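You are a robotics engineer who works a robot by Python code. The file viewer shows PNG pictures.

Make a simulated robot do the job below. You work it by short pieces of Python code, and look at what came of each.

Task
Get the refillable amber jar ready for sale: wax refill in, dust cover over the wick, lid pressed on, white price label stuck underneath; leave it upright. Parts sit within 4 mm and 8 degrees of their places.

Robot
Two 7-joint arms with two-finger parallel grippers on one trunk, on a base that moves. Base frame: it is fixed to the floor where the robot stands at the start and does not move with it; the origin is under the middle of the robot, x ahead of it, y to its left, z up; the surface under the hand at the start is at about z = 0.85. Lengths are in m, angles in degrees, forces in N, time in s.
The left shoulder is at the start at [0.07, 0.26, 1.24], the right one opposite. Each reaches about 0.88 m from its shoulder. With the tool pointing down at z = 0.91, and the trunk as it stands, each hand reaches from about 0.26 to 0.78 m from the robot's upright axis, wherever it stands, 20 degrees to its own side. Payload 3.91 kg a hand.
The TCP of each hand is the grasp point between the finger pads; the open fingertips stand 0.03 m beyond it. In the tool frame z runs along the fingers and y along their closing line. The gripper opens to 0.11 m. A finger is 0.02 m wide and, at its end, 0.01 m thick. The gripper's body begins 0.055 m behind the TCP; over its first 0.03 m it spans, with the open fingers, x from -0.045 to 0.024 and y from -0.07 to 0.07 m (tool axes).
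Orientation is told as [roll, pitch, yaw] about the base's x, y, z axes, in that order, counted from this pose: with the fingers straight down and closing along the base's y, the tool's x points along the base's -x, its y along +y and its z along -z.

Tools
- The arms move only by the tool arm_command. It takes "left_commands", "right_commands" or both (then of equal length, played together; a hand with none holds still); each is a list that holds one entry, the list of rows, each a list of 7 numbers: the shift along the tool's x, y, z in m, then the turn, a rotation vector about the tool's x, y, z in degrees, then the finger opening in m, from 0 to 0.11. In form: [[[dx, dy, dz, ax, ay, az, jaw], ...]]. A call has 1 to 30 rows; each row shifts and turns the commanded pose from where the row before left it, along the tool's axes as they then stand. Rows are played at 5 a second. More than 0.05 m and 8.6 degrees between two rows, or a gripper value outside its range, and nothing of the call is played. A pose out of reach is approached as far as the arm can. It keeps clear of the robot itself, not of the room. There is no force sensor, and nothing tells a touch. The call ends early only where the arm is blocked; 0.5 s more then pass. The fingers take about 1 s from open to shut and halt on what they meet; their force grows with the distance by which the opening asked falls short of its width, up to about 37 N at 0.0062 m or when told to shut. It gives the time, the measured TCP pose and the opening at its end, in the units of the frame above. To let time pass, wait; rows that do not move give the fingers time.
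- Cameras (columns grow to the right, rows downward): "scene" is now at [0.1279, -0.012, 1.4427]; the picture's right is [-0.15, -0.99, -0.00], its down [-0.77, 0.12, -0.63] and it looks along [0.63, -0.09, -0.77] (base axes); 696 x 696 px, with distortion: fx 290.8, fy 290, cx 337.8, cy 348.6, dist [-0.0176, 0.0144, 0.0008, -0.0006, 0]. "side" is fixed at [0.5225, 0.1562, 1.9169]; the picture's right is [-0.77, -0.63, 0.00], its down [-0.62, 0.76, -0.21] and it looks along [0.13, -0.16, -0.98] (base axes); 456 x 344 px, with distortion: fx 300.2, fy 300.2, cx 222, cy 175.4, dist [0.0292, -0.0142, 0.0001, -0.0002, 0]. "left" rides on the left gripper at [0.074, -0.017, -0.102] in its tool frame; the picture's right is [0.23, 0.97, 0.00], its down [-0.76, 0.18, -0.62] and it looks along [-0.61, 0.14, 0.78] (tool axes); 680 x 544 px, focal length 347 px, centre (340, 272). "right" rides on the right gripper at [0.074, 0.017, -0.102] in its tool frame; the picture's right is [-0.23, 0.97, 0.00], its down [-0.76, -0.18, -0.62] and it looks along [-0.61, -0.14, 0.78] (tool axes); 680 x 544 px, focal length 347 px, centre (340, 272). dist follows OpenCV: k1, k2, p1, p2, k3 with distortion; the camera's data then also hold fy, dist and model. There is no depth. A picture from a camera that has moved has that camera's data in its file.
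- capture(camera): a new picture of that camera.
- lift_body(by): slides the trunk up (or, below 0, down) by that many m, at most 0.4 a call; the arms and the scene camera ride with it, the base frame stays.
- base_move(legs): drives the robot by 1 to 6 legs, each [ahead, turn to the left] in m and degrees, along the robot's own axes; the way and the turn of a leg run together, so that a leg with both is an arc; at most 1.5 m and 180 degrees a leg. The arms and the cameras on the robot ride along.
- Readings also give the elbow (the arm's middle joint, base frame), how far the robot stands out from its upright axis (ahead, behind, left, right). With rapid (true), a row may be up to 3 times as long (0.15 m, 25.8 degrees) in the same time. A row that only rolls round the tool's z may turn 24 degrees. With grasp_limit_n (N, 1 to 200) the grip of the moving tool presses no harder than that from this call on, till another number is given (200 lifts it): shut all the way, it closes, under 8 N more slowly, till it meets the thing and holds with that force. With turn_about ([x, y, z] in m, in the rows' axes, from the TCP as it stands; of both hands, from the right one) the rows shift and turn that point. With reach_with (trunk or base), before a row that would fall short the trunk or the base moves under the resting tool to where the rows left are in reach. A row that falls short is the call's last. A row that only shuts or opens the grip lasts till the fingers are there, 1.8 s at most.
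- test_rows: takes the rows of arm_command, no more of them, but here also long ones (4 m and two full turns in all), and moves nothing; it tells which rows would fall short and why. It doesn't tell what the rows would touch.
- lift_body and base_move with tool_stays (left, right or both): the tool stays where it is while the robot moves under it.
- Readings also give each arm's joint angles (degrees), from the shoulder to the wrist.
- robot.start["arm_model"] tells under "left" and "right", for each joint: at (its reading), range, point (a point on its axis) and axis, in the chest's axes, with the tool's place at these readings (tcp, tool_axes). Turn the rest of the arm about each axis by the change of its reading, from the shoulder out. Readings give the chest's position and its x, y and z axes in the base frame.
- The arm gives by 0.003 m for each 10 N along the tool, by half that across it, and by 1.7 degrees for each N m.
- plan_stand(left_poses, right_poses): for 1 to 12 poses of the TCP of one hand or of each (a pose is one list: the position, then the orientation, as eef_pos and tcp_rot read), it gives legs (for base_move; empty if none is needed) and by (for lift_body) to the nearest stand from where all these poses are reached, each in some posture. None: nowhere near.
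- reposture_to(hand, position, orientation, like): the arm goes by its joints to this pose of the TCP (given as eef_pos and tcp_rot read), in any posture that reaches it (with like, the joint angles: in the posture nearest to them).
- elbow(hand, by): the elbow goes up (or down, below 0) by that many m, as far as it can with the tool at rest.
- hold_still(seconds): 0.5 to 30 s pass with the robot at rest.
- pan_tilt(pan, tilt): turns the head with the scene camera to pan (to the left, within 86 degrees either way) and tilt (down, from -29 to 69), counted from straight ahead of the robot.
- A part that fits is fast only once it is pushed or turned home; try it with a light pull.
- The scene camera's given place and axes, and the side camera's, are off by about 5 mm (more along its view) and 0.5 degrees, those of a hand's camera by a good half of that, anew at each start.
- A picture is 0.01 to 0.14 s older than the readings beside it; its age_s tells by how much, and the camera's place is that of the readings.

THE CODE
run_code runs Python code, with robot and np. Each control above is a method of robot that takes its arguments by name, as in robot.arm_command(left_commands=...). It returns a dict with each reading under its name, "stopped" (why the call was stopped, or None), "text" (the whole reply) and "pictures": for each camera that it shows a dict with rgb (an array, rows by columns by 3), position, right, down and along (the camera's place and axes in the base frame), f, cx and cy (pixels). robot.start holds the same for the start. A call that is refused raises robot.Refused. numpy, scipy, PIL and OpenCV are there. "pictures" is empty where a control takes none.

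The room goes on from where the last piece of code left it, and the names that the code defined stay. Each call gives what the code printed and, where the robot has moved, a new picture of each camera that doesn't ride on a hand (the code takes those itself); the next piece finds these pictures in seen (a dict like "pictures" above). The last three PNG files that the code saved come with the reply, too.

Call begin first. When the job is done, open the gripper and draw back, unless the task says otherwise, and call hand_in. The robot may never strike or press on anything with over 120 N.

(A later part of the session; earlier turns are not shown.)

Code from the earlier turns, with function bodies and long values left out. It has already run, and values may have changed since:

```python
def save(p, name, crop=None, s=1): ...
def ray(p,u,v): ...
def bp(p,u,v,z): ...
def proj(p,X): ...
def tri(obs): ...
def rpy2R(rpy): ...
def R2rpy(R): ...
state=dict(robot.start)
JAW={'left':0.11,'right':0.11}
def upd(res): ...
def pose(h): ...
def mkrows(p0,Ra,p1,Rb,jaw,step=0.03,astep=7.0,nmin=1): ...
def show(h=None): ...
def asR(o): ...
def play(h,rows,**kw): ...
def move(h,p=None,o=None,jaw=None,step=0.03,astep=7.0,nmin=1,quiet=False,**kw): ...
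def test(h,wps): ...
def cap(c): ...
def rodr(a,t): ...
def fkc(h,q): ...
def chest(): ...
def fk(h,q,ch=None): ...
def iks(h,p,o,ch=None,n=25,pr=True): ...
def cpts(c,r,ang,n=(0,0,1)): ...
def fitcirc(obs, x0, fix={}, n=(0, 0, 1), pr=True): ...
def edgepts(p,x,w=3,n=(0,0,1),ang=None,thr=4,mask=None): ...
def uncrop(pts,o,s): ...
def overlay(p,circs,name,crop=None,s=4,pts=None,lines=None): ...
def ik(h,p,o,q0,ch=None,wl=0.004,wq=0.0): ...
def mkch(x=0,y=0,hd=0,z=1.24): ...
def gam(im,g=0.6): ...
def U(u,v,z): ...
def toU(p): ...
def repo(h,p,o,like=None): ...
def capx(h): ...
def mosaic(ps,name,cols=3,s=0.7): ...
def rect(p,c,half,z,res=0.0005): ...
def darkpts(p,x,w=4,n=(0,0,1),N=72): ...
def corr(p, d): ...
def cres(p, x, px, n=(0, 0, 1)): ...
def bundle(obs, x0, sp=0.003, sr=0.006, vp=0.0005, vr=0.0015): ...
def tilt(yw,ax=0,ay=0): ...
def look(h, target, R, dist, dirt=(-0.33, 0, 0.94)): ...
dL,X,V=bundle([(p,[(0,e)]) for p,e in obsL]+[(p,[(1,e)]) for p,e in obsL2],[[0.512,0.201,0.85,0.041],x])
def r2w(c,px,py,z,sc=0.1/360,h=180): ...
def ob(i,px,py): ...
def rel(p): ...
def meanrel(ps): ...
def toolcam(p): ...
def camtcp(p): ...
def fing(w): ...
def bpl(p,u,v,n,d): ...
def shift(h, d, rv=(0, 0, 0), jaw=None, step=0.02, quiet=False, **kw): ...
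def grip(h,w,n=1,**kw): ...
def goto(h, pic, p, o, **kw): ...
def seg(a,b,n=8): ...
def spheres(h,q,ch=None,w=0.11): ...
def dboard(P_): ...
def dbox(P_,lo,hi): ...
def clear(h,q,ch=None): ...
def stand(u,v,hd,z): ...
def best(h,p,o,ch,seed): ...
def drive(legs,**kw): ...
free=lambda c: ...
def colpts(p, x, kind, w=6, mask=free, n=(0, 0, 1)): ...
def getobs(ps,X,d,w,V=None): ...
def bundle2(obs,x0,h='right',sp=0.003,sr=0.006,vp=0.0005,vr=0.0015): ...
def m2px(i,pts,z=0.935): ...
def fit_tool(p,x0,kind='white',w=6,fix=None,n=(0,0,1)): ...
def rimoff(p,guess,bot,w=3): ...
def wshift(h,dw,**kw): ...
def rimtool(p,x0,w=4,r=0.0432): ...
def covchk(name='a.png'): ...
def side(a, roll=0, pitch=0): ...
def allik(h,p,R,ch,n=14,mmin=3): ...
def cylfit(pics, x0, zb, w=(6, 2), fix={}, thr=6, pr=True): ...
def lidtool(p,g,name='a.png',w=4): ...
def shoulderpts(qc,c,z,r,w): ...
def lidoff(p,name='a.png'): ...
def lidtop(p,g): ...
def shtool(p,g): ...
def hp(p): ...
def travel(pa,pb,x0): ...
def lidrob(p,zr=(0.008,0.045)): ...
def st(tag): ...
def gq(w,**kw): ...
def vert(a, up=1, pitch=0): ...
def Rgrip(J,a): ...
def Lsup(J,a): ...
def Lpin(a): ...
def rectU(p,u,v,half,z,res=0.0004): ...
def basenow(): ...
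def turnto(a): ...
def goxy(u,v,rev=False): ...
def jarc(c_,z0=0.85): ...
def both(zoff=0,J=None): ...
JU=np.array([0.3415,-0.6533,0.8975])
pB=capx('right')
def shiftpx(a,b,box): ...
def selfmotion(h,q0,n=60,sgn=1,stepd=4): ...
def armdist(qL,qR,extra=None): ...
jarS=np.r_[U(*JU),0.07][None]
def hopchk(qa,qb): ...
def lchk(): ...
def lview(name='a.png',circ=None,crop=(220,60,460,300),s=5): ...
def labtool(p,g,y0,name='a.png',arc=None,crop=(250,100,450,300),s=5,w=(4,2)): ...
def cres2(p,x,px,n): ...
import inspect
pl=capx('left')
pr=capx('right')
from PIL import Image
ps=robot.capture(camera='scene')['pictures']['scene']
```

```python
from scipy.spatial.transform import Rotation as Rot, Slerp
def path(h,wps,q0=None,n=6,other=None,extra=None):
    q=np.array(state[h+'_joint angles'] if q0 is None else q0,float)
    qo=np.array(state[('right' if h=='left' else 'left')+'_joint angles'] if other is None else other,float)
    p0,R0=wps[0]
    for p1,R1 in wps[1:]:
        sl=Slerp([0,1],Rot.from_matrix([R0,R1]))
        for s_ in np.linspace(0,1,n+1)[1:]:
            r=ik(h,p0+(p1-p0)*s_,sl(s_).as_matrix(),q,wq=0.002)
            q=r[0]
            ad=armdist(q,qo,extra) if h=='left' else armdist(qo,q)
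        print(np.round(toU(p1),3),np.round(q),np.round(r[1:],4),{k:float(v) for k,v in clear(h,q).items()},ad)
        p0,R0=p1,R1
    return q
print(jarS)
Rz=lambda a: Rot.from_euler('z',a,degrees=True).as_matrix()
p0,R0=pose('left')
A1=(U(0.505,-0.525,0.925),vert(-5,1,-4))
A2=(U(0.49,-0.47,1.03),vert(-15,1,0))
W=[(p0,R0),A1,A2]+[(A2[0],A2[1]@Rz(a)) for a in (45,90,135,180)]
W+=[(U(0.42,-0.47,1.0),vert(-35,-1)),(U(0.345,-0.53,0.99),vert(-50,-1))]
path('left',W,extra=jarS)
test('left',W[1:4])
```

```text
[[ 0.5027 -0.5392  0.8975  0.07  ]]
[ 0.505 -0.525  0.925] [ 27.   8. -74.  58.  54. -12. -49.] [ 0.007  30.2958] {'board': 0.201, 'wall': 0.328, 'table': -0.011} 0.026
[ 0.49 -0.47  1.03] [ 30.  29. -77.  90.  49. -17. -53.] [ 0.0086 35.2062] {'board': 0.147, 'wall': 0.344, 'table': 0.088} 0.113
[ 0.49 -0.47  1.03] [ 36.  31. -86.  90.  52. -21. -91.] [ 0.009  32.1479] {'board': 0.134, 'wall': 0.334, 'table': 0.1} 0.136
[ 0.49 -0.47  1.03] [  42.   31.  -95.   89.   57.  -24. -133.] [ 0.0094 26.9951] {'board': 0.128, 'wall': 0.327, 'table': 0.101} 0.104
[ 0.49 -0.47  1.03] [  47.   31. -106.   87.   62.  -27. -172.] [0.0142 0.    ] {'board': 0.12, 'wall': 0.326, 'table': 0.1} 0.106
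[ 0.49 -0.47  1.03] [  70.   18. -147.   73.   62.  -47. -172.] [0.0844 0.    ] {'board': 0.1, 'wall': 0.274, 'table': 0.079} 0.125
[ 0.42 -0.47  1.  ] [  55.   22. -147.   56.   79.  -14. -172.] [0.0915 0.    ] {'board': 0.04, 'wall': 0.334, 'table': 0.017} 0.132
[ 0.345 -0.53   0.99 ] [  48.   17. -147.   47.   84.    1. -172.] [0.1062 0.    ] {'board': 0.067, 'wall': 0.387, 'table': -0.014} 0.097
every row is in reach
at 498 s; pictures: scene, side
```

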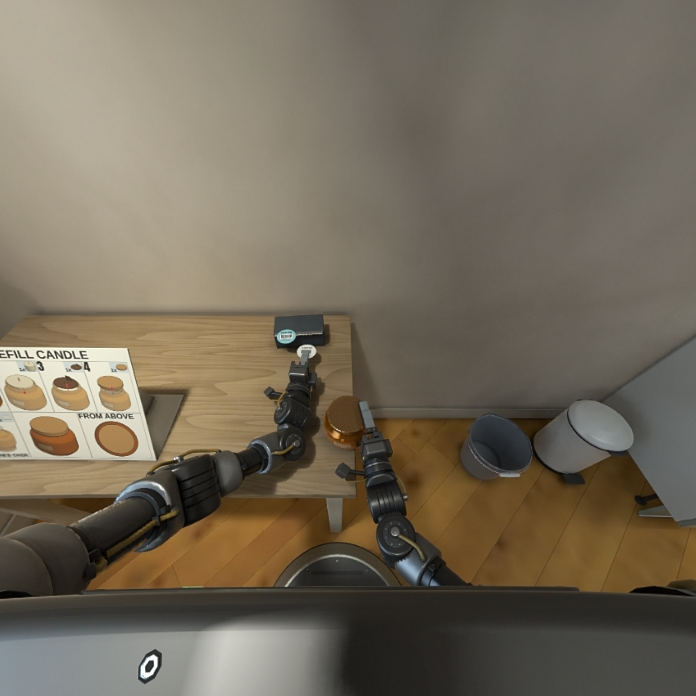

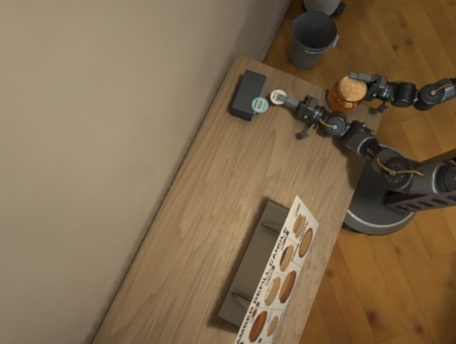

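```python
W=[(p0,R0),A1,A2]+[(A2[0],A2[1]@Rz(-a)) for a in (45,90,135,180)]
W+=[(U(0.42,-0.49,1.0),vert(-35,-1)),(U(0.37,-0.54,0.99),vert(-50,-1)),Lsup((0.38,-0.57,0.98),-50),Lsup((0.38,-0.57,0.95),-50)]
qLm=path('left',W,extra=jarS)
test('left',W[1:])
```

```text
[ 0.505 -0.525  0.925] [ 27.   8. -74.  58.  54. -12. -49.] [ 0.007  30.2958] {'board': 0.201, 'wall': 0.328, 'table': -0.011} 0.026
[ 0.49 -0.47  1.03] [ 30.  29. -77.  90.  49. -17. -53.] [ 0.0086 35.2062] {'board': 0.147, 'wall': 0.344, 'table': 0.088} 0.113
[ 0.49 -0.47  1.03] [ 25.  28. -68.  94.  43. -17. -14.] [ 0.0088 40.5014] {'board': 0.159, 'wall': 0.343, 'table': 0.087} 0.093
[ 0.49 -0.47  1.03] [ 20.  25. -58.  94.  37. -15.  27.] [ 0.0086 47.0456] {'board': 0.169, 'wall': 0.338, 'table': 0.074} 0.106
[ 0.49 -0.47  1.03] [ 16.  22. -48.  95.  30. -13.  67.] [ 0.0083 44.943 ] {'board': 0.178, 'wall': 0.339, 'table': 0.109} 0.071
[ 0.49 -0.47  1.03] [ 11.  18. -38.  95.  22. -11. 107.] [ 0.0081 40.5155] {'board': 0.188, 'wall': 0.346, 'table': 0.095} 0.102
[ 0.42 -0.49  1.  ] [  8.  29. -42.  98.   8.   1. 117.] [ 0.0044 46.1524] {'board': 0.151, 'wall': 0.4, 'table': 0.065} 0.113
[ 0.37 -0.54  0.99] [ 10.  31. -48.  98.  -0.   9. 118.] [ 0.0022 45.8178] {'board': 0.153, 'wall': 0.434, 'table': 0.055} 0.083
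[ 0.367 -0.554  0.98 ] [ 10.  29. -49.  96.   0.  10. 116.] [ 0.0007 47.7814] {'board': 0.161, 'wall': 0.436, 'table': 0.045} 0.069
[ 0.367 -0.554  0.95 ] [ 10.  27. -50.  91.   1.  14. 115.] [ 0.0024 50.3677] {'board': 0.158, 'wall': 0.437, 'table': 0.016} 0.066
every row is in reach
at 500 s; pictures: scene, side
```

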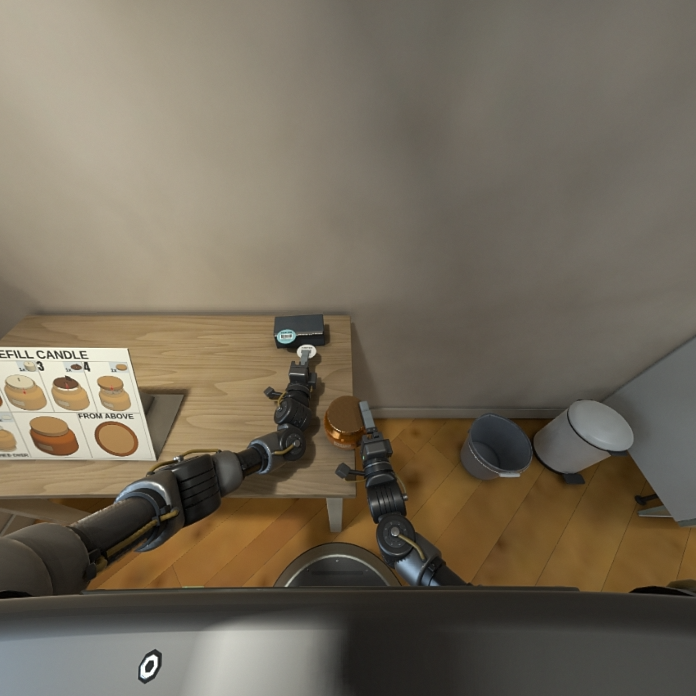

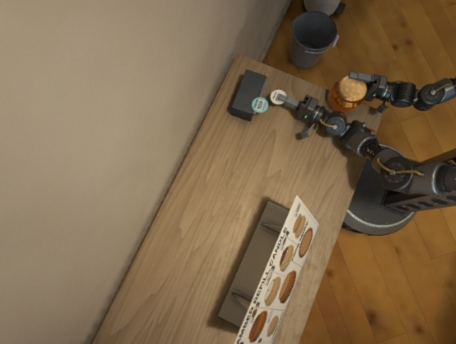

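```python
r=move('left',A1[0],A1[1],step=0.01); lchk()
r=move('left',A2[0],A2[1],step=0.02); lchk()
for a_ in (60,120,180):
    r=move('left',A2[0],A2[1]@Rz(-a_),step=0.02,astep=8); lchk()
    if r['stopped']: break
pl=capx('left'); save(pl,'L.png')
print(state['chest position'], state['right_eef_pos'],state['right_tcp_rot'],state['right_gripper_width'])
```

```text
left [ 0.6258 -0.3736  0.9255] [85.7, -0.1, -79.5] w 0.0 q [26.6, 9.7, -74.2, 62.4, 53.5, -14.7, -51.1] elb [0.2021, -0.2845, 1.0518]
    {'board': 0.196, 'wall': 0.331, 'table': -0.003} arm/jar 0.029 elbU [ 0.12 -0.33  1.05]
left [ 0.5962 -0.3193  1.0288] [90.0, 0.3, -89.8] w 0.0 q [30.8, 30.6, -76.9, 92.3, 47.7, -18.7, -52.7] elb [0.173, -0.1557, 1.098]
    {'board': 0.144, 'wall': 0.349, 'table': 0.094} arm/jar 0.121 elbU [ 0.13 -0.2   1.1 ]
left [ 0.5988 -0.324   1.0311] [90.2, -60.3, -89.7] w 0.0 q [24.0, 27.5, -64.4, 93.1, 40.1, -15.7, 2.0] elb [0.1525, -0.1819, 1.0755]
    {'board': 0.158, 'wall': 0.337, 'table': 0.076} arm/jar 0.096 elbU [ 0.1  -0.22  1.08]
left [ 0.5951 -0.324   1.0292] [-90.1, -60.1, 90.5] w 0.0 q [17.6, 24.1, -52.0, 93.8, 31.6, -12.6, 56.0] elb [0.1279, -0.2036, 1.0553]
    {'board': 0.169, 'wall': 0.336, 'table': 0.091} arm/jar 0.079 elbU [ 0.07 -0.23  1.06]
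left [ 0.5998 -0.3226  1.0289] [-90.3, 0.2, 90.2] w 0.0 q [12.3, 19.0, -39.1, 94.3, 21.2, -10.2, 110.1] elb [0.1148, -0.2388, 1.0372]
    {'board': 0.179, 'wall': 0.343, 'table': 0.094} arm/jar 0.106 elbU [ 0.05 -0.26  1.04]
[0.0433, -0.6357, 1.3878] [0.5131, -0.5825, 0.8963] [90.0, -0.1, -64.1] 0.0931
at 513 s; pictures: scene, side, L.png
```

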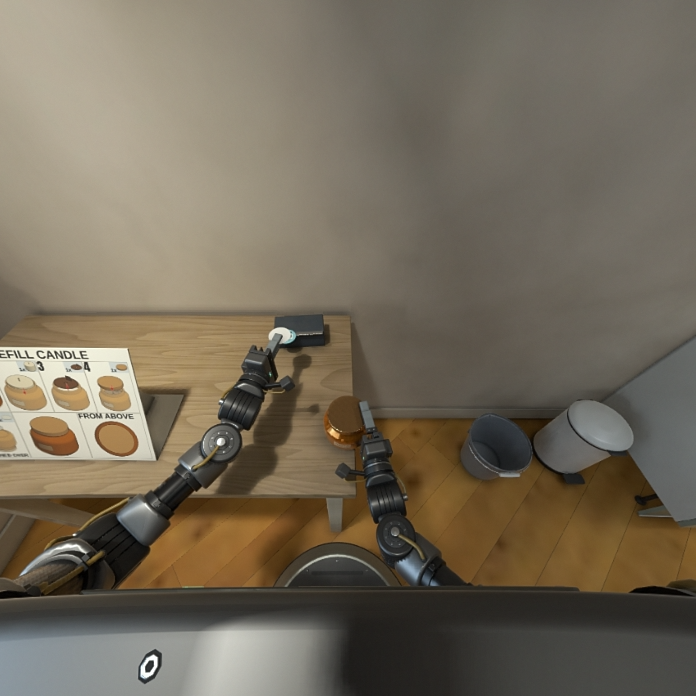

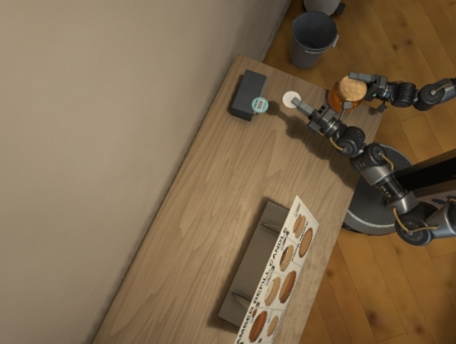

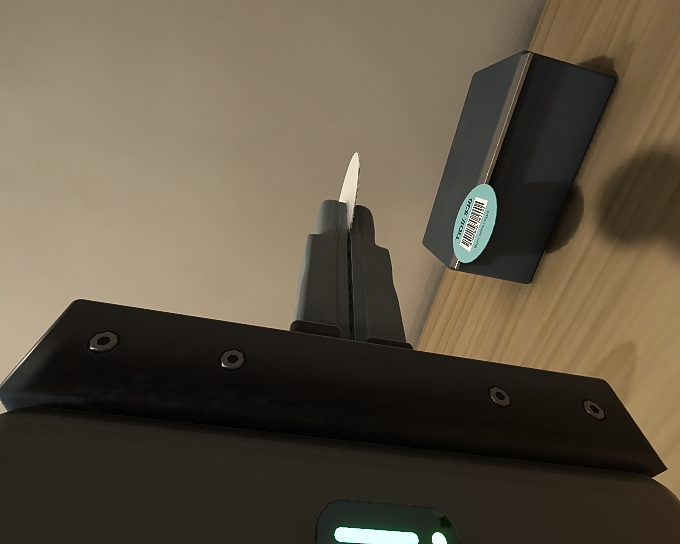

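```python
Jc=U(JU[0],JU[1],0.932)
for a_ in (-50,-60,-70):
    Rn=vert(a_,-1,3)
    print(a_,Rn[:,2])
    pn=Jc-Rn[:,2]*0.130
    p0,R0=pose('left')
    W=[(p0,R0),(U(0.38,-0.50,1.02),vert(-40,-1)),(pn+[0,0,0.06],Rn),(pn,Rn),(pn+Rn[:,2]*0.03,Rn)]
    path('left',W,extra=jarS)
```

```text
-50 [ 0.822  -0.5671  0.0523]
[ 0.38 -0.5   1.02] [  7.  33. -45. 105.   8.   0. 118.] [ 0.0041 38.5185] {'board': 0.164, 'wall': 0.434, 'table': 0.084} 0.118
[ 0.258 -0.554  0.985] [ -3.  33. -52. 108.   8.  11. 109.] [ 0.0034 35.5372] {'board': 0.223, 'wall': 0.541, 'table': 0.047} 0.093
[ 0.258 -0.554  0.925] [ -3.  30. -53.  96.   9.  20. 108.] [ 0.0048 47.5604] {'board': 0.212, 'wall': 0.544, 'table': -0.011} 0.094
[ 0.277 -0.577  0.927] [  0.  26. -54.  93.   8.  20. 108.] [ 0.0007 49.402 ] {'board': 0.214, 'wall': 0.524, 'table': -0.013} 0.072
-60 [ 0.7111 -0.7012  0.0523]
[ 0.38 -0.5   1.02] [  7.  33. -45. 105.   8.   0. 118.] [ 0.0041 38.5185] {'board': 0.164, 'wall': 0.434, 'table': 0.084} 0.118
[ 0.277 -0.541  0.985] [  4.  37. -53. 105.  -0.  17. 115.] [ 0.0045 39.2409] {'board': 0.172, 'wall': 0.513, 'table': 0.048} 0.109
[ 0.277 -0.541  0.925] [  5.  34. -54.  92.  -0.  26. 113.] [ 0.0049 51.7198] {'board': 0.158, 'wall': 0.513, 'table': -0.011} 0.108
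[ 0.292 -0.567  0.927] [  7.  30. -55.  89.  -1.  26. 112.] [ 0.0007 52.873 ] {'board': 0.164, 'wall': 0.497, 'table': -0.013} 0.078
-70 [ 0.5785 -0.814   0.0523]
[ 0.38 -0.5   1.02] [  7.  33. -45. 105.   8.   0. 118.] [ 0.0041 38.5185] {'board': 0.164, 'wall': 0.434, 'table': 0.084} 0.118
[ 0.297 -0.531  0.985] [ 12.  39. -54.  99.  -9.  25. 120.] [ 0.0088 44.625 ] {'board': 0.127, 'wall': 0.482, 'table': 0.05} 0.11
[ 0.297 -0.531  0.925] [ 13.  35. -57.  86.  -9.  35. 115.] [ 0.0054 56.845 ] {'board': 0.109, 'wall': 0.48, 'table': -0.011} 0.108
[ 0.307 -0.559  0.927] [ 15.  31. -58.  83. -10.  34. 115.] [ 0.0006 54.3081] {'board': 0.121, 'wall': 0.468, 'table': -0.013} 0.078
at 513 s; pictures: none, as the robot has not moved
```

```python
Jc=U(JU[0],JU[1],0.934)
Rn=vert(-55,-1,0)
pn=Jc-Rn[:,2]*0.132
r=move('left',U(0.38,-0.50,1.02),vert(-40,-1),step=0.02); lchk()
r=move('left',pn+[0,0,0.06],Rn,step=0.02); lchk()
r=move('left',pn+[0,0,0.01],Rn,step=0.01); lchk()
pl=capx('left'); pr=capx('right')
overlay(corr(pl,dL),jarc(U(JU[0],JU[1],0.85)),'L.png',s=1.7)
save(pr,'R.png')
t,R=camtcp(pl); print(toU(t),R2rpy(R), R.T@(Jc-t))
```

```text
left [ 0.4953 -0.3814  1.0219] [-89.5, 0.0, 65.7] w 0.0 q [6.0, 33.7, -44.4, 106.8, 7.1, -0.4, 118.1] elb [0.0464, -0.1607, 1.0639]
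    {'board': 0.164, 'wall': 0.437, 'table': 0.087} arm/jar 0.122 elbU [ 0.   -0.17  1.06]
left [ 0.4016 -0.4546  0.9954] [-90.0, -0.1, 50.4] w 0.0 q [0.6, 36.9, -51.2, 110.2, 2.1, 8.9, 112.9] elb [0.0097, -0.1595, 1.0677]
    {'board': 0.199, 'wall': 0.529, 'table': 0.059} arm/jar 0.109 elbU [-0.03 -0.16  1.07]
left [ 0.4025 -0.4552  0.9413] [-90.0, 0.0, 50.4] w 0.0 q [0.2, 33.5, -52.1, 99.5, 2.0, 17.3, 110.6] elb [0.0147, -0.1755, 1.0556]
    {'board': 0.187, 'wall': 0.53, 'table': 0.006} arm/jar 0.105 elbU [-0.03 -0.17  1.06]
[ 0.2681 -0.5469  0.9418] [-89.9897   0.0315  50.2836] [0.0007 0.0078 0.1293]
at 522 s; pictures: scene, side, L.png, R.png
```

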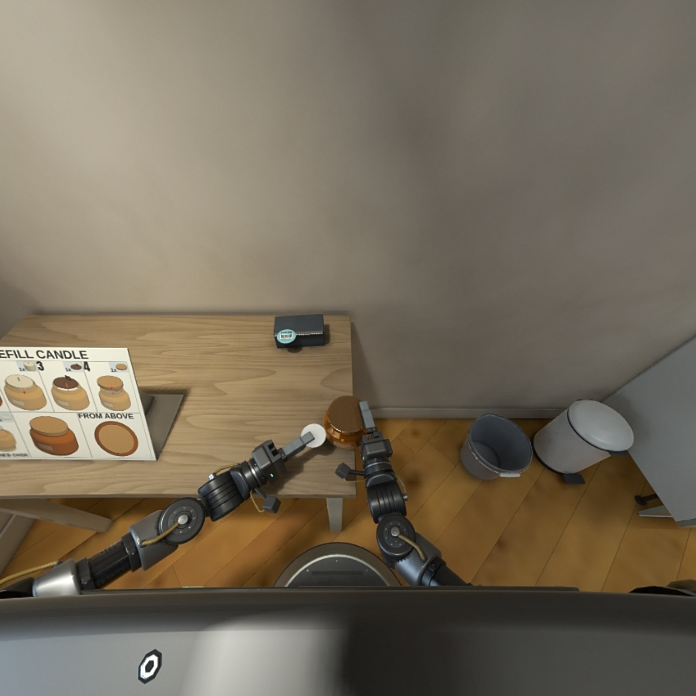

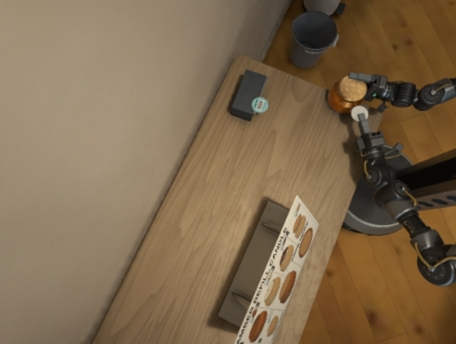

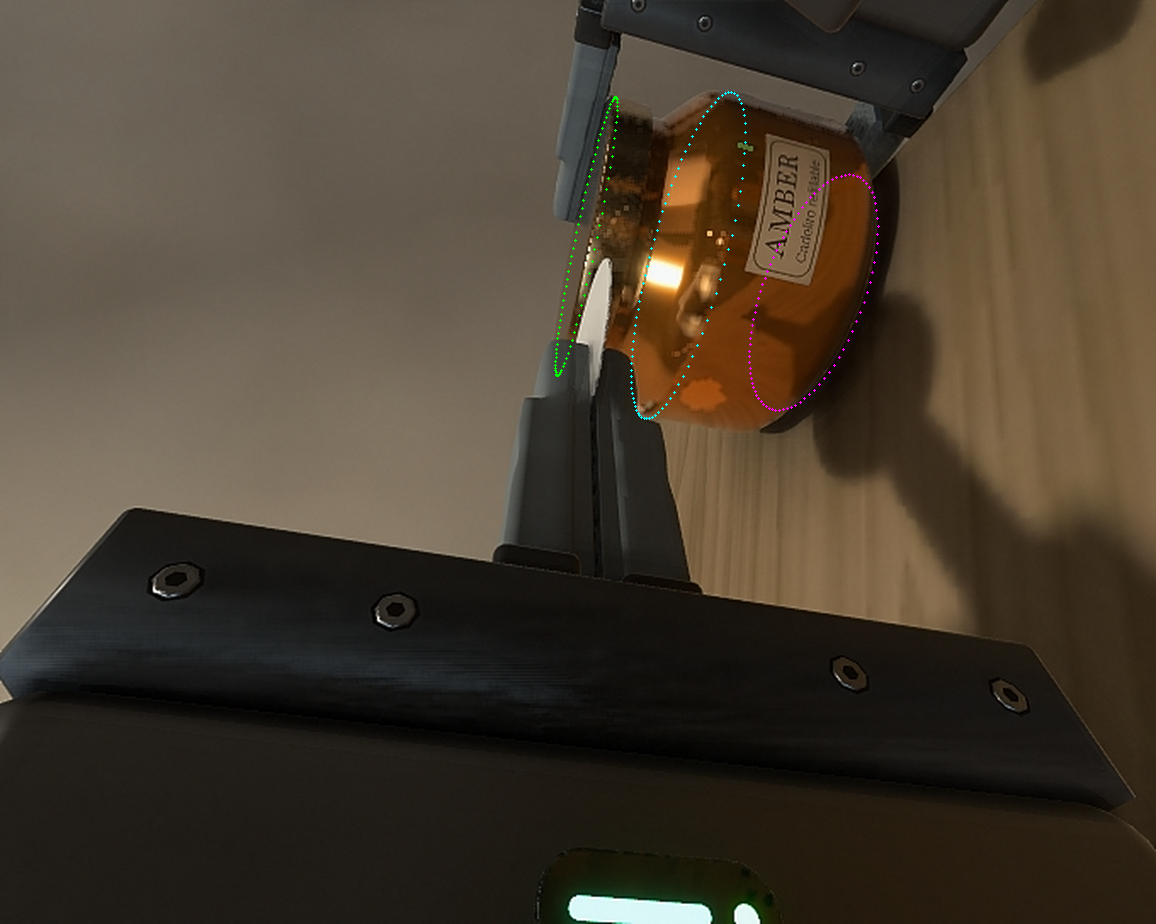

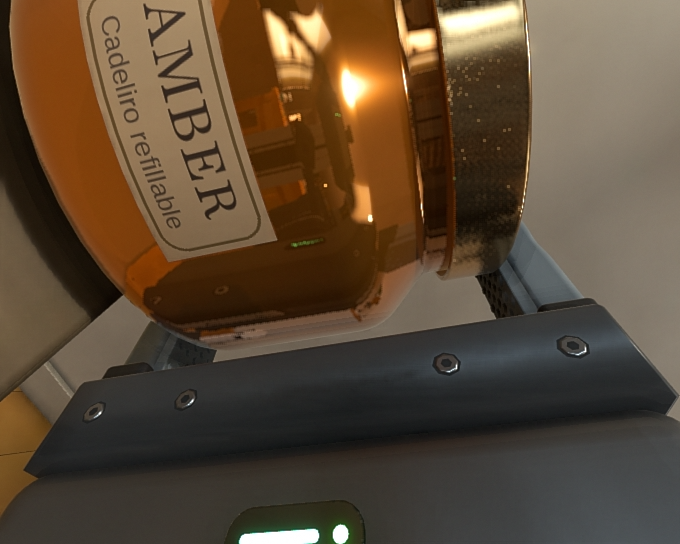

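```python
shift('left',[0.0007,0.0075,0.0165],step=0.005)
pl0=capx('left'); t,R=camtcp(pl0); print(toU(t),R2rpy(R), R.T@(Jc-t))
grip('left',0.004,n=2)
robot.hold_still(seconds=0.5)
pl=capx('left'); t,R=camtcp(pl); print(toU(t),R2rpy(R), R.T@(Jc-t), state['left_gripper_width'],JAW)
im=np.hstack([np.array(Image.fromarray(gam(x_['rgb'],0.7)).crop((280,110,420,290)).resize((700,900),Image.LANCZOS)) for x_ in (pl0,pl)]) if False else None
def zoom2(ps,crop,name,s=5,g=0.7):
    ims=[]
    for x_ in ps:
        a_=(255*(x_['rgb']/255.)**g).astype('uint8')
        ims.append(np.array(Image.fromarray(a_).crop(crop).resize((int((crop[2]-crop[0])*s),int((crop[3]-crop[1])*s)),Image.LANCZOS)))
    Image.fromarray(np.hstack(ims)).save(name)
zoom2([pl0,pl],(280,110,420,290),'L.png')
```

```text
left [ 0.4148 -0.466   0.9354] [-90.0, -0.1, 50.4] w 0.0 q [1.7, 31.1, -52.5, 96.9, 1.4, 17.2, 110.2] elb [0.0292, -0.1899, 1.0506]
[ 0.2772 -0.5595  0.9351] [-89.9749  -0.1094  50.1779] [0.0007 0.0011 0.1137]
left [ 0.4148 -0.4665  0.9353] [-89.9, -0.1, 50.4] w 0.0037 q [1.7, 31.0, -52.5, 96.9, 1.4, 17.1, 110.1] elb [0.0292, -0.1899, 1.0506]
[ 0.2772 -0.5599  0.935 ] [-89.9256  -0.1183  50.1808] [0.0004 0.0008 0.1134] 0.0037 {'left': 0.004, 'right': 0.075}
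at 528 s; pictures: scene, side, L.png
```

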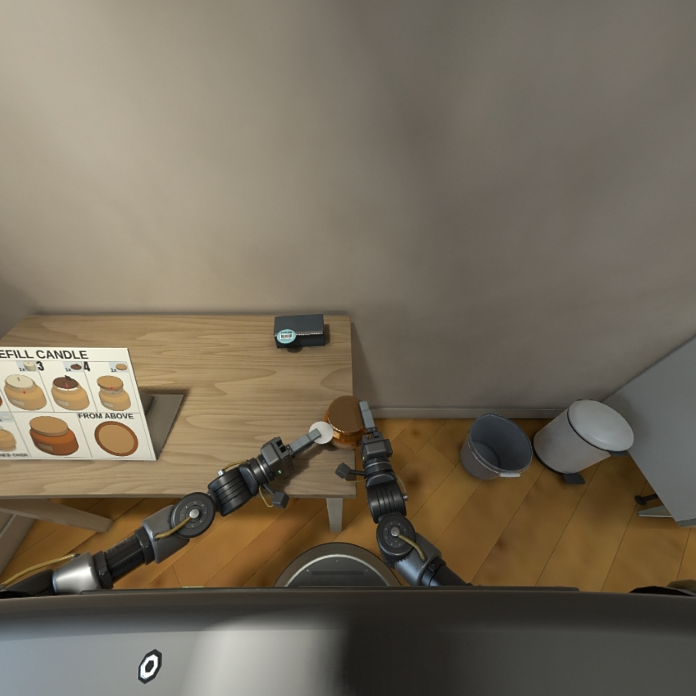

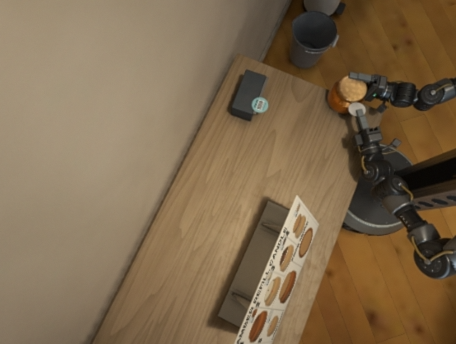

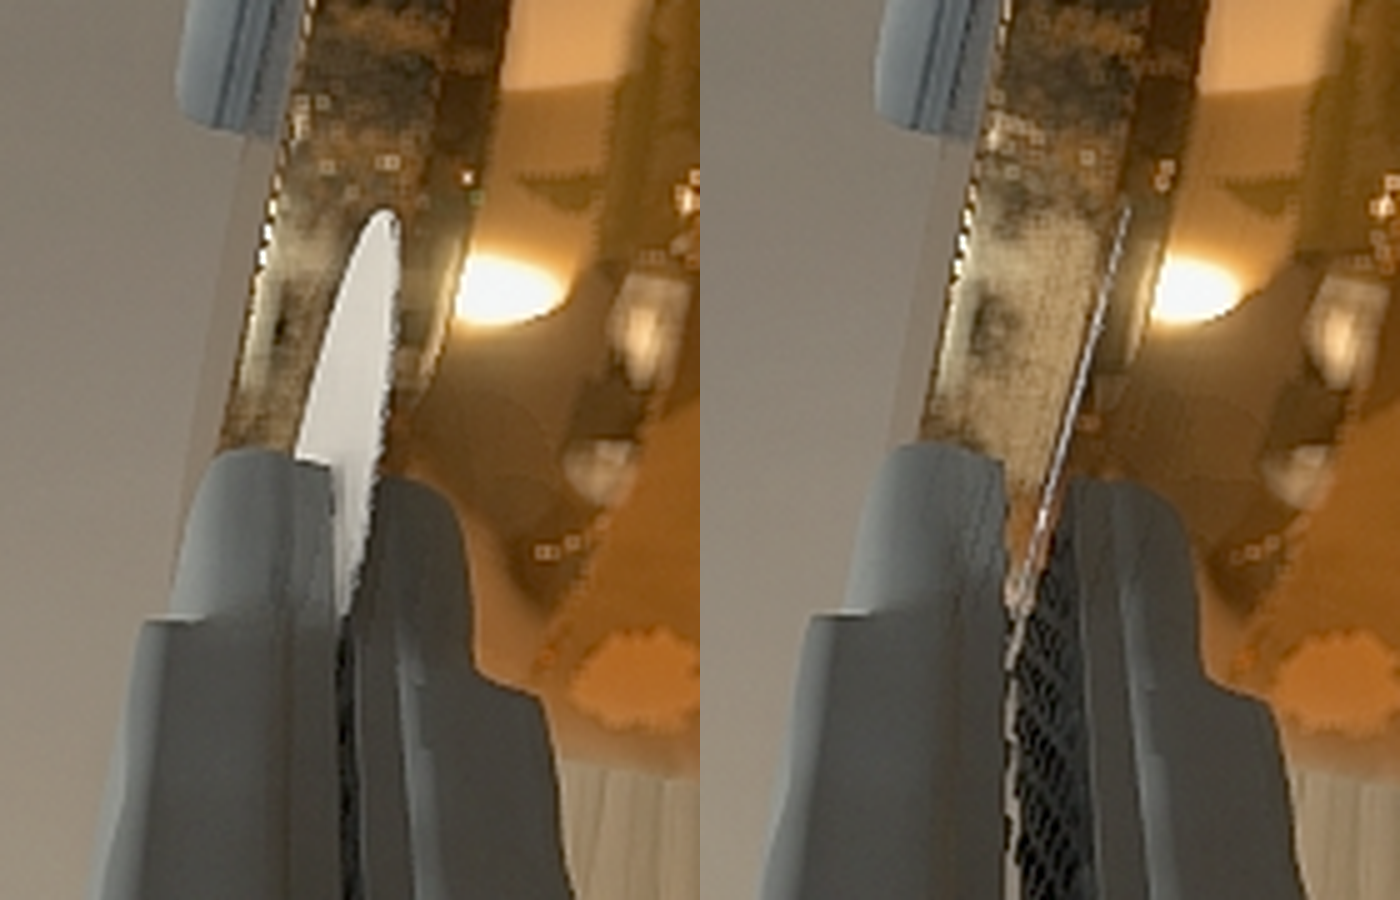

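```python
shift('left',[0.0004,0,0.008],step=0.002)
pl1=capx('left'); t,R=camtcp(pl1); print(toU(t),R2rpy(R), R.T@(Jc-t))
zoom2([pl,pl1],(280,110,420,290),'L.png')
pr=capx('right'); print(shiftpx(pB,pr,(400,100,560,290)))
```

```text
left [ 0.4223 -0.4724  0.9345] [-89.9, 0.0, 50.4] w 0.0037 q [3.0, 30.4, -54.0, 95.9, 2.4, 16.9, 110.5] elb [0.0336, -0.1904, 1.0499]
[ 0.2814 -0.5673  0.9335] [-89.8892  -0.049   50.336 ] [-0.     -0.0007  0.1049]
(array([0.17, 0.14]), -0.13)
at 534 s; pictures: scene, side, L.png
```

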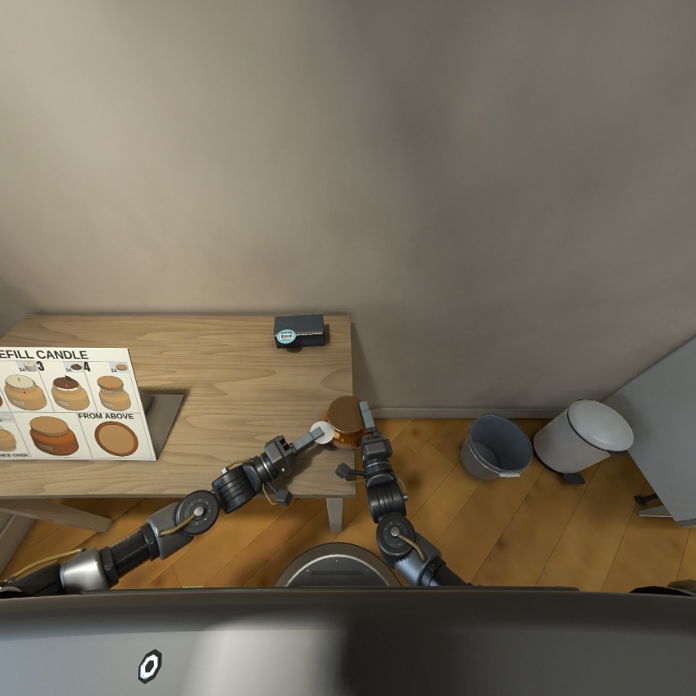

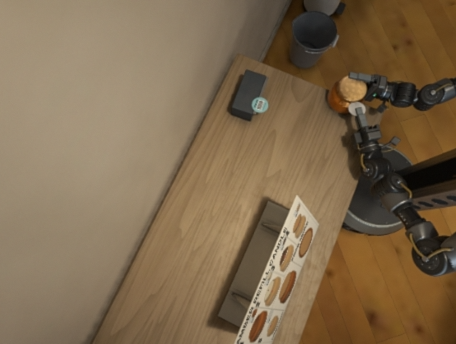

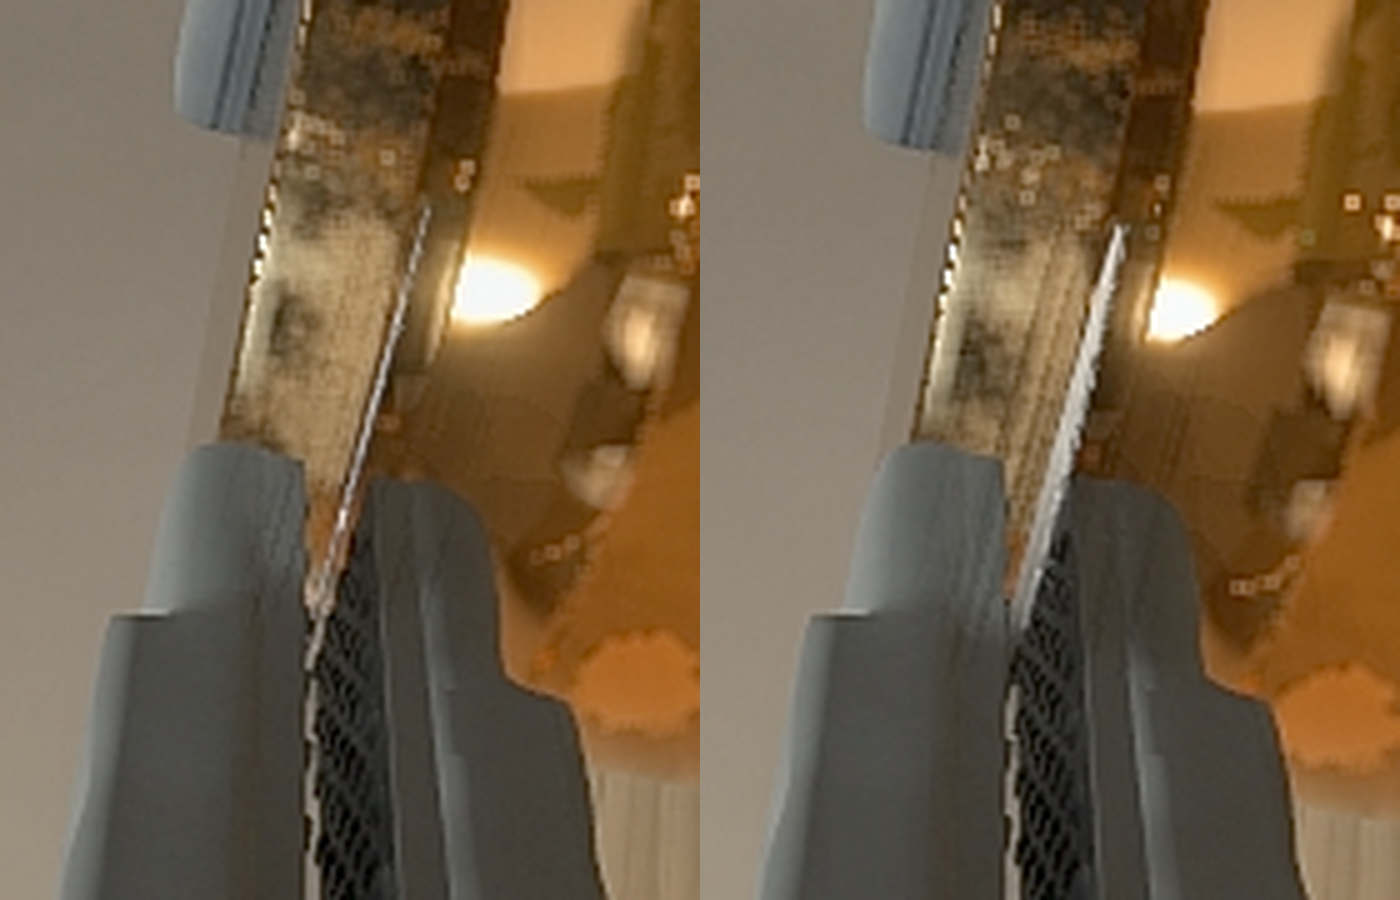

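```python
shift('left',[0,0,0.006],step=0.002)
pl1=capx('left'); t,R=camtcp(pl1); print(toU(t),R2rpy(R), R.T@(Jc-t))
shift('left',[0,0,-0.006],step=0.002)
pl2=capx('left'); t,R=camtcp(pl2); print(toU(t),R2rpy(R), R.T@(Jc-t))
zoom2([pl1,pl2],(280,110,420,290),'L.png')
pr=capx('right'); print(shiftpx(pB,pr,(400,100,560,290)))
```

```text
left [ 0.4268 -0.4754  0.9317] [-89.3, 0.0, 50.3] w 0.0 q [3.5, 29.7, -54.0, 95.5, 2.0, 15.9, 110.5] elb [0.0398, -0.1965, 1.0491]
[ 0.2856 -0.5715  0.9353] [-89.7615  -0.1397  50.3939] [0.0011 0.0009 0.0991]
left [ 0.4232 -0.4723  0.9348] [-90.3, 0.2, 50.1] w 0.007 q [3.0, 30.4, -53.7, 95.8, 2.1, 17.3, 110.6] elb [0.0346, -0.1911, 1.0488]
[ 0.2816 -0.5659  0.935 ] [-90.1177   0.0545  50.0136] [0.0004 0.0012 0.1059]
(array([0.12, 0.15]), -0.15)
at 541 s; pictures: scene, side, L.png
```

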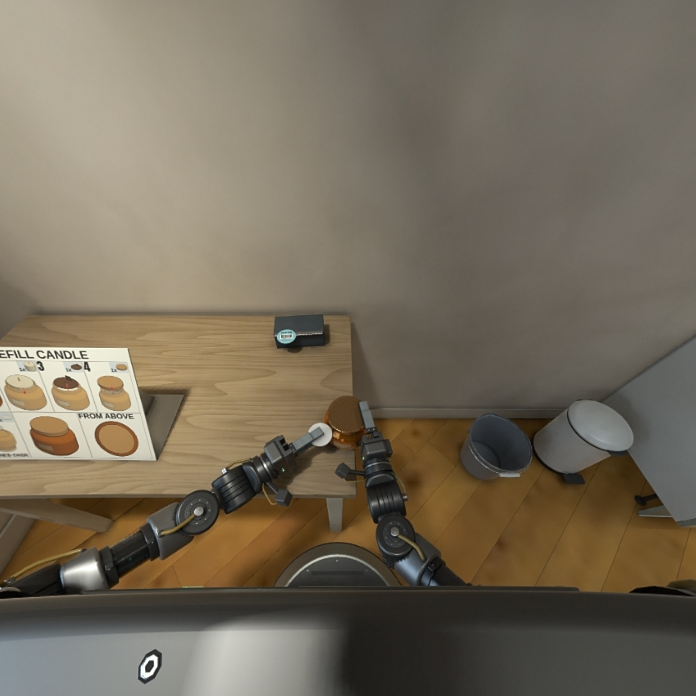

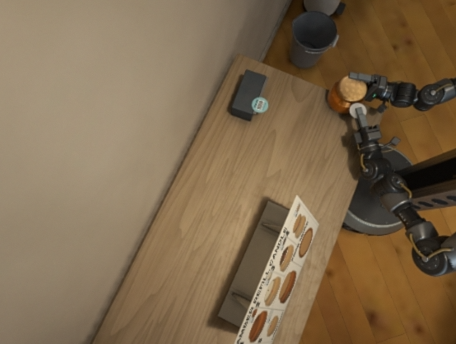

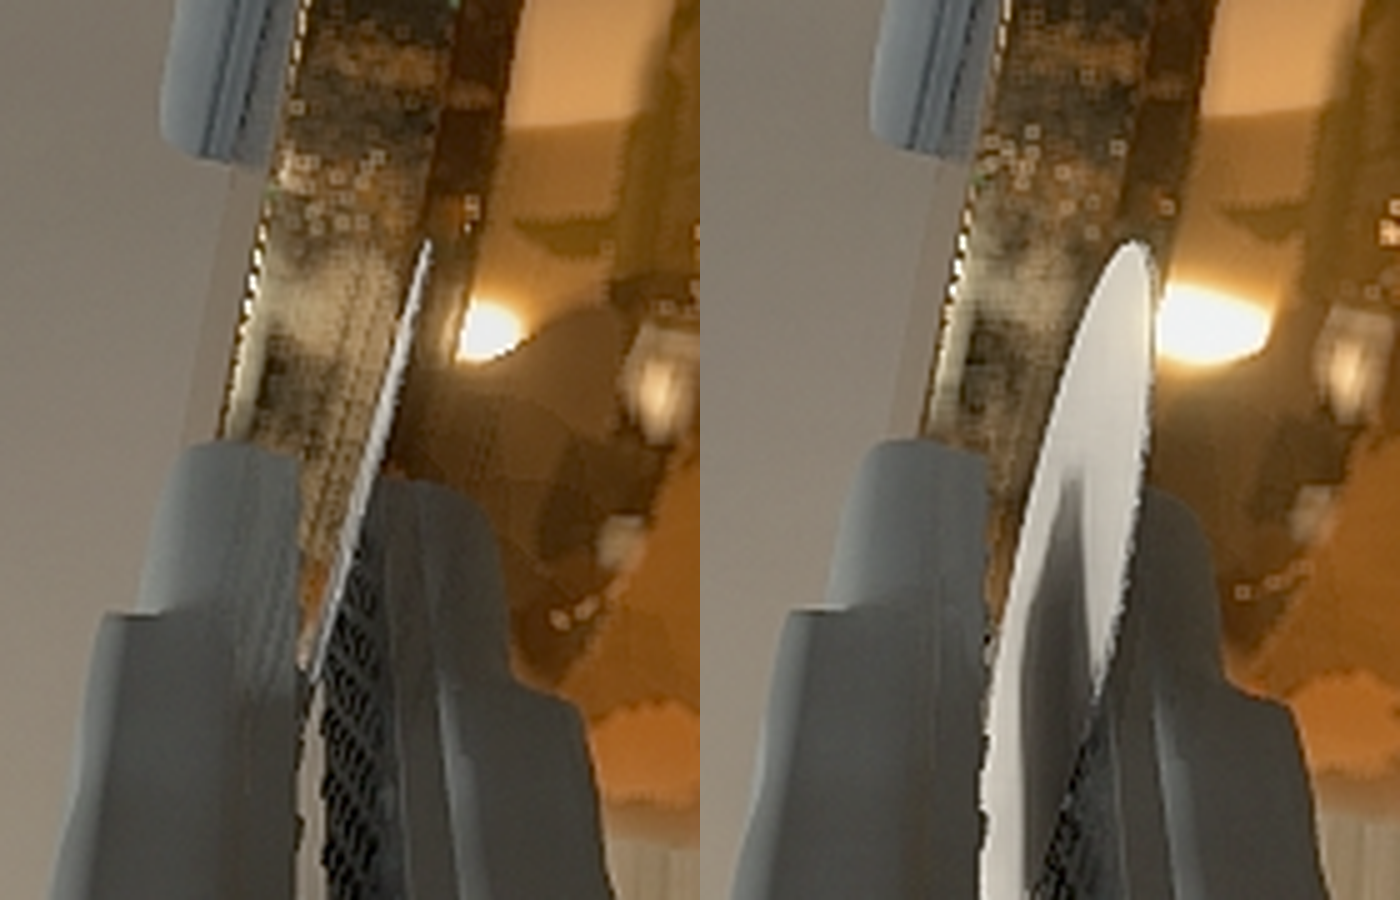

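```python
r=robot.hold_still(seconds=0.6); upd(r); print(state['left_gripper_width'])
pl=capx('left')
for y0 in (0.002,0.003,0.0035):
    x_=labtool(pl,(0.0,0.0205),y0,name='L.png',crop=(280,130,420,330),s=5)
```

```text
0.0042
label tool [-0.0007  0.002   0.0241  0.029 ] 0.97 47
label tool [-0.0021  0.003   0.0226  0.029 ] 1.15 25
label tool [0.0003 0.0035 0.0207 0.029 ] 1.08 42
at 545 s; pictures: scene, side, L.png
```

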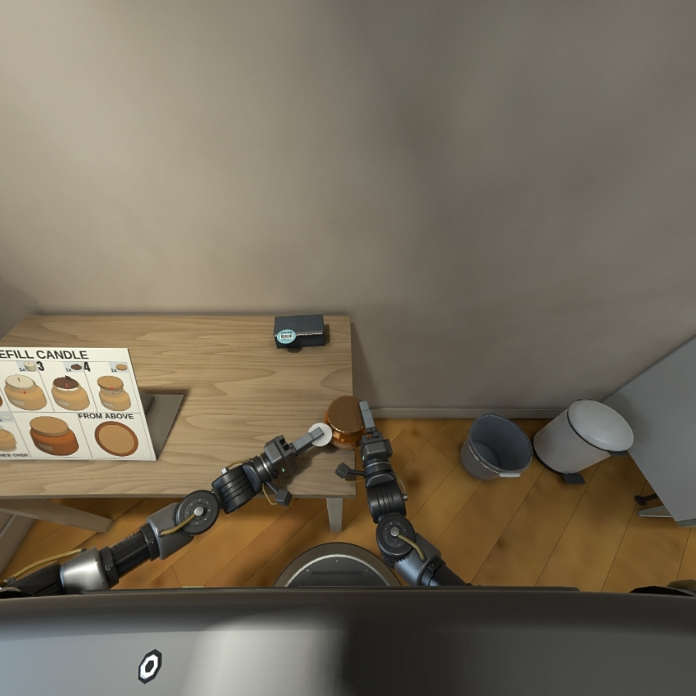

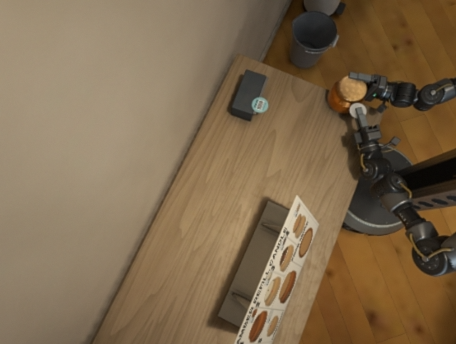

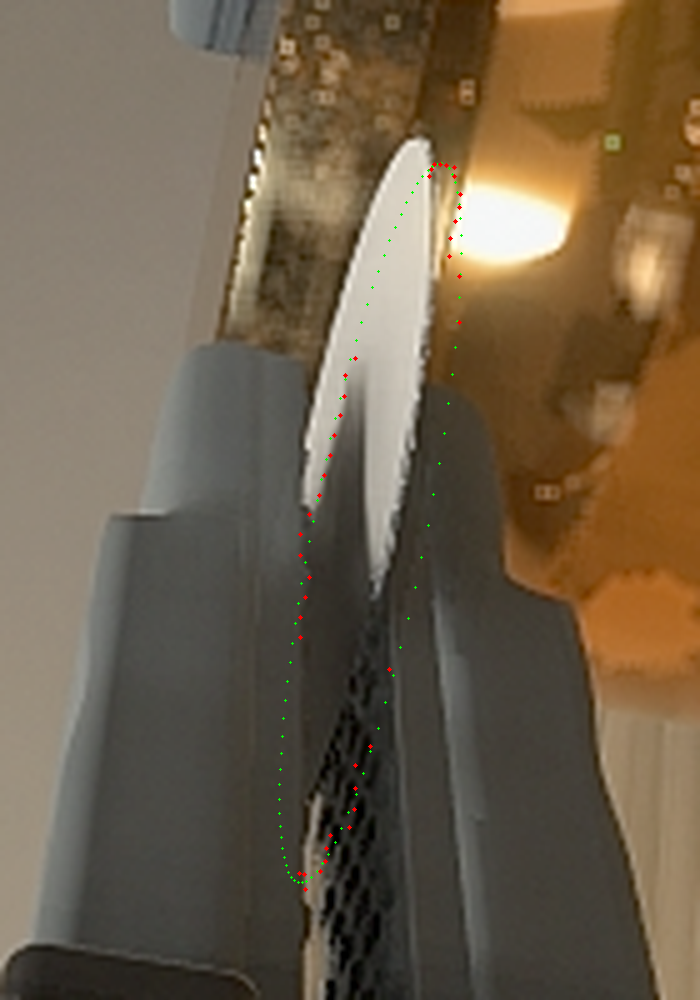

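```python
rows=[[0,0,0,0,0,0,w_] for w_ in (0.008,0.012,0.016,0.021,0.026,0.031,0.031)]
r=play('left',rows); JAW['left']=0.031
r=robot.hold_still(seconds=0.6); upd(r); print(state['left_gripper_width'])
pl=capx('left')
for y0 in (0.014,0.0155,0.0147):
    x_=labtool(pl,(0.0,0.0225),y0,name='L.png',crop=(280,130,440,330),s=5)
```

```text
0.0315
label tool [0.0022 0.014  0.0207 0.029 ] 0.97 74
label tool [-0.0001  0.0155  0.026   0.029 ] 0.56 89
label tool [0.0015 0.0147 0.0236 0.029 ] 0.75 90
at 550 s; pictures: scene, side, L.png
```

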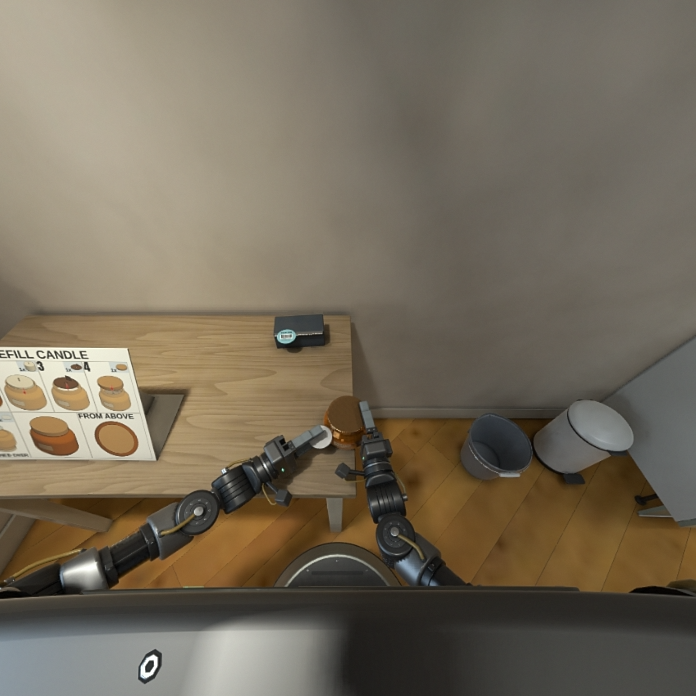

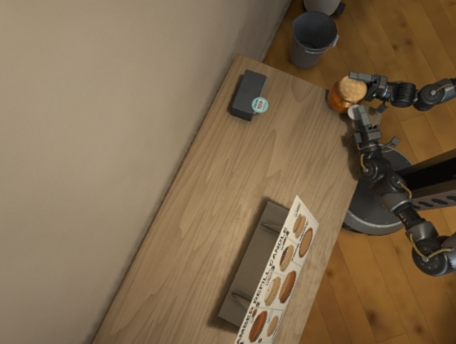

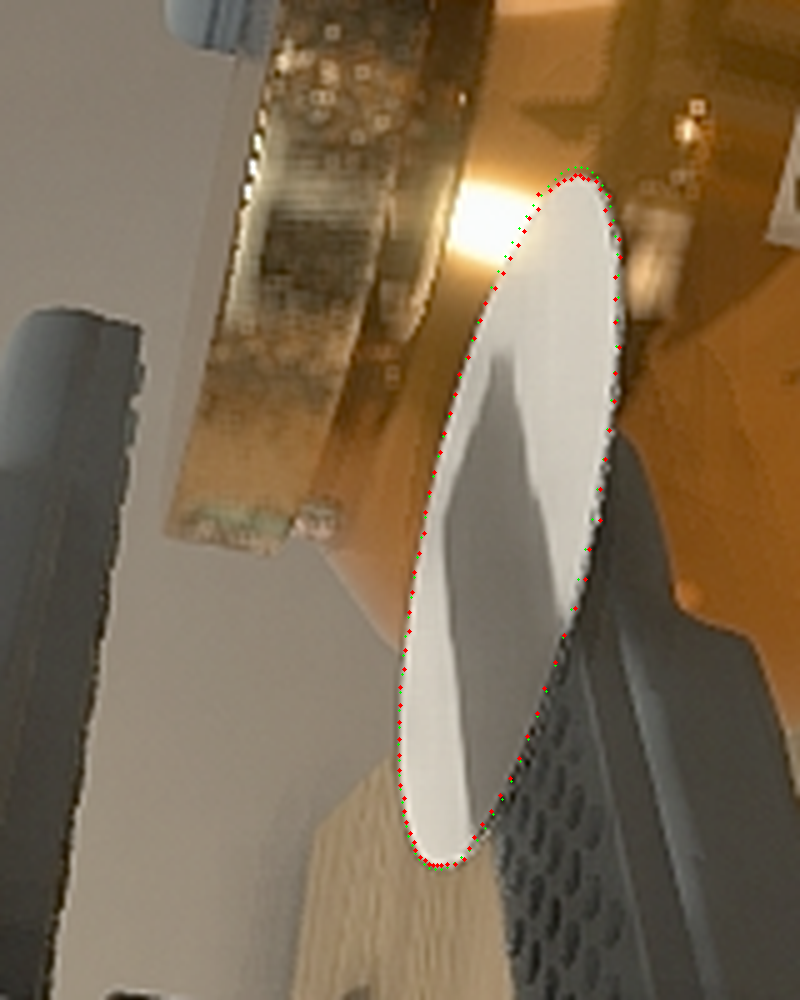

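```python
shift('left',[0,-0.008,-0.025],step=0.003)
rows=[[0,0,0,0,0,0,float(w_)] for w_ in np.r_[np.arange(0.037,0.11,0.006),0.11,0.11]]
r=play('left',rows); JAW['left']=0.11
r=robot.hold_still(seconds=0.6); upd(r); print(state['left_gripper_width'])
pl=capx('left')
for y0 in (0.053,0.055,0.054):
    x_=labtool(pl,(0.0,0.0235),y0,name='L.png',crop=(380,130,560,360),s=4.5)
t,R=camtcp(pl); print(toU(t),R2rpy(R), R.T@(Jc-t))
```

```text
left [ 0.4023 -0.4556  0.9427] [-90.1, 0.0, 50.1] w 0.0315 q [0.6, 33.8, -52.7, 99.4, 2.5, 17.5, 111.0] elb [0.0151, -0.1781, 1.0597]
0.1094
label tool [0.0016 0.053  0.0235 0.029 ] 0.81 88
label tool [-0.0001  0.055   0.0265  0.029 ] 0.68 90
label tool [0.0007 0.054  0.025  0.029 ] 0.45 90
[ 0.2671 -0.5456  0.943 ] [-90.1263  -0.1363  50.0298] [0.     0.0093 0.1308]
at 559 s; pictures: scene, side, L.png
```

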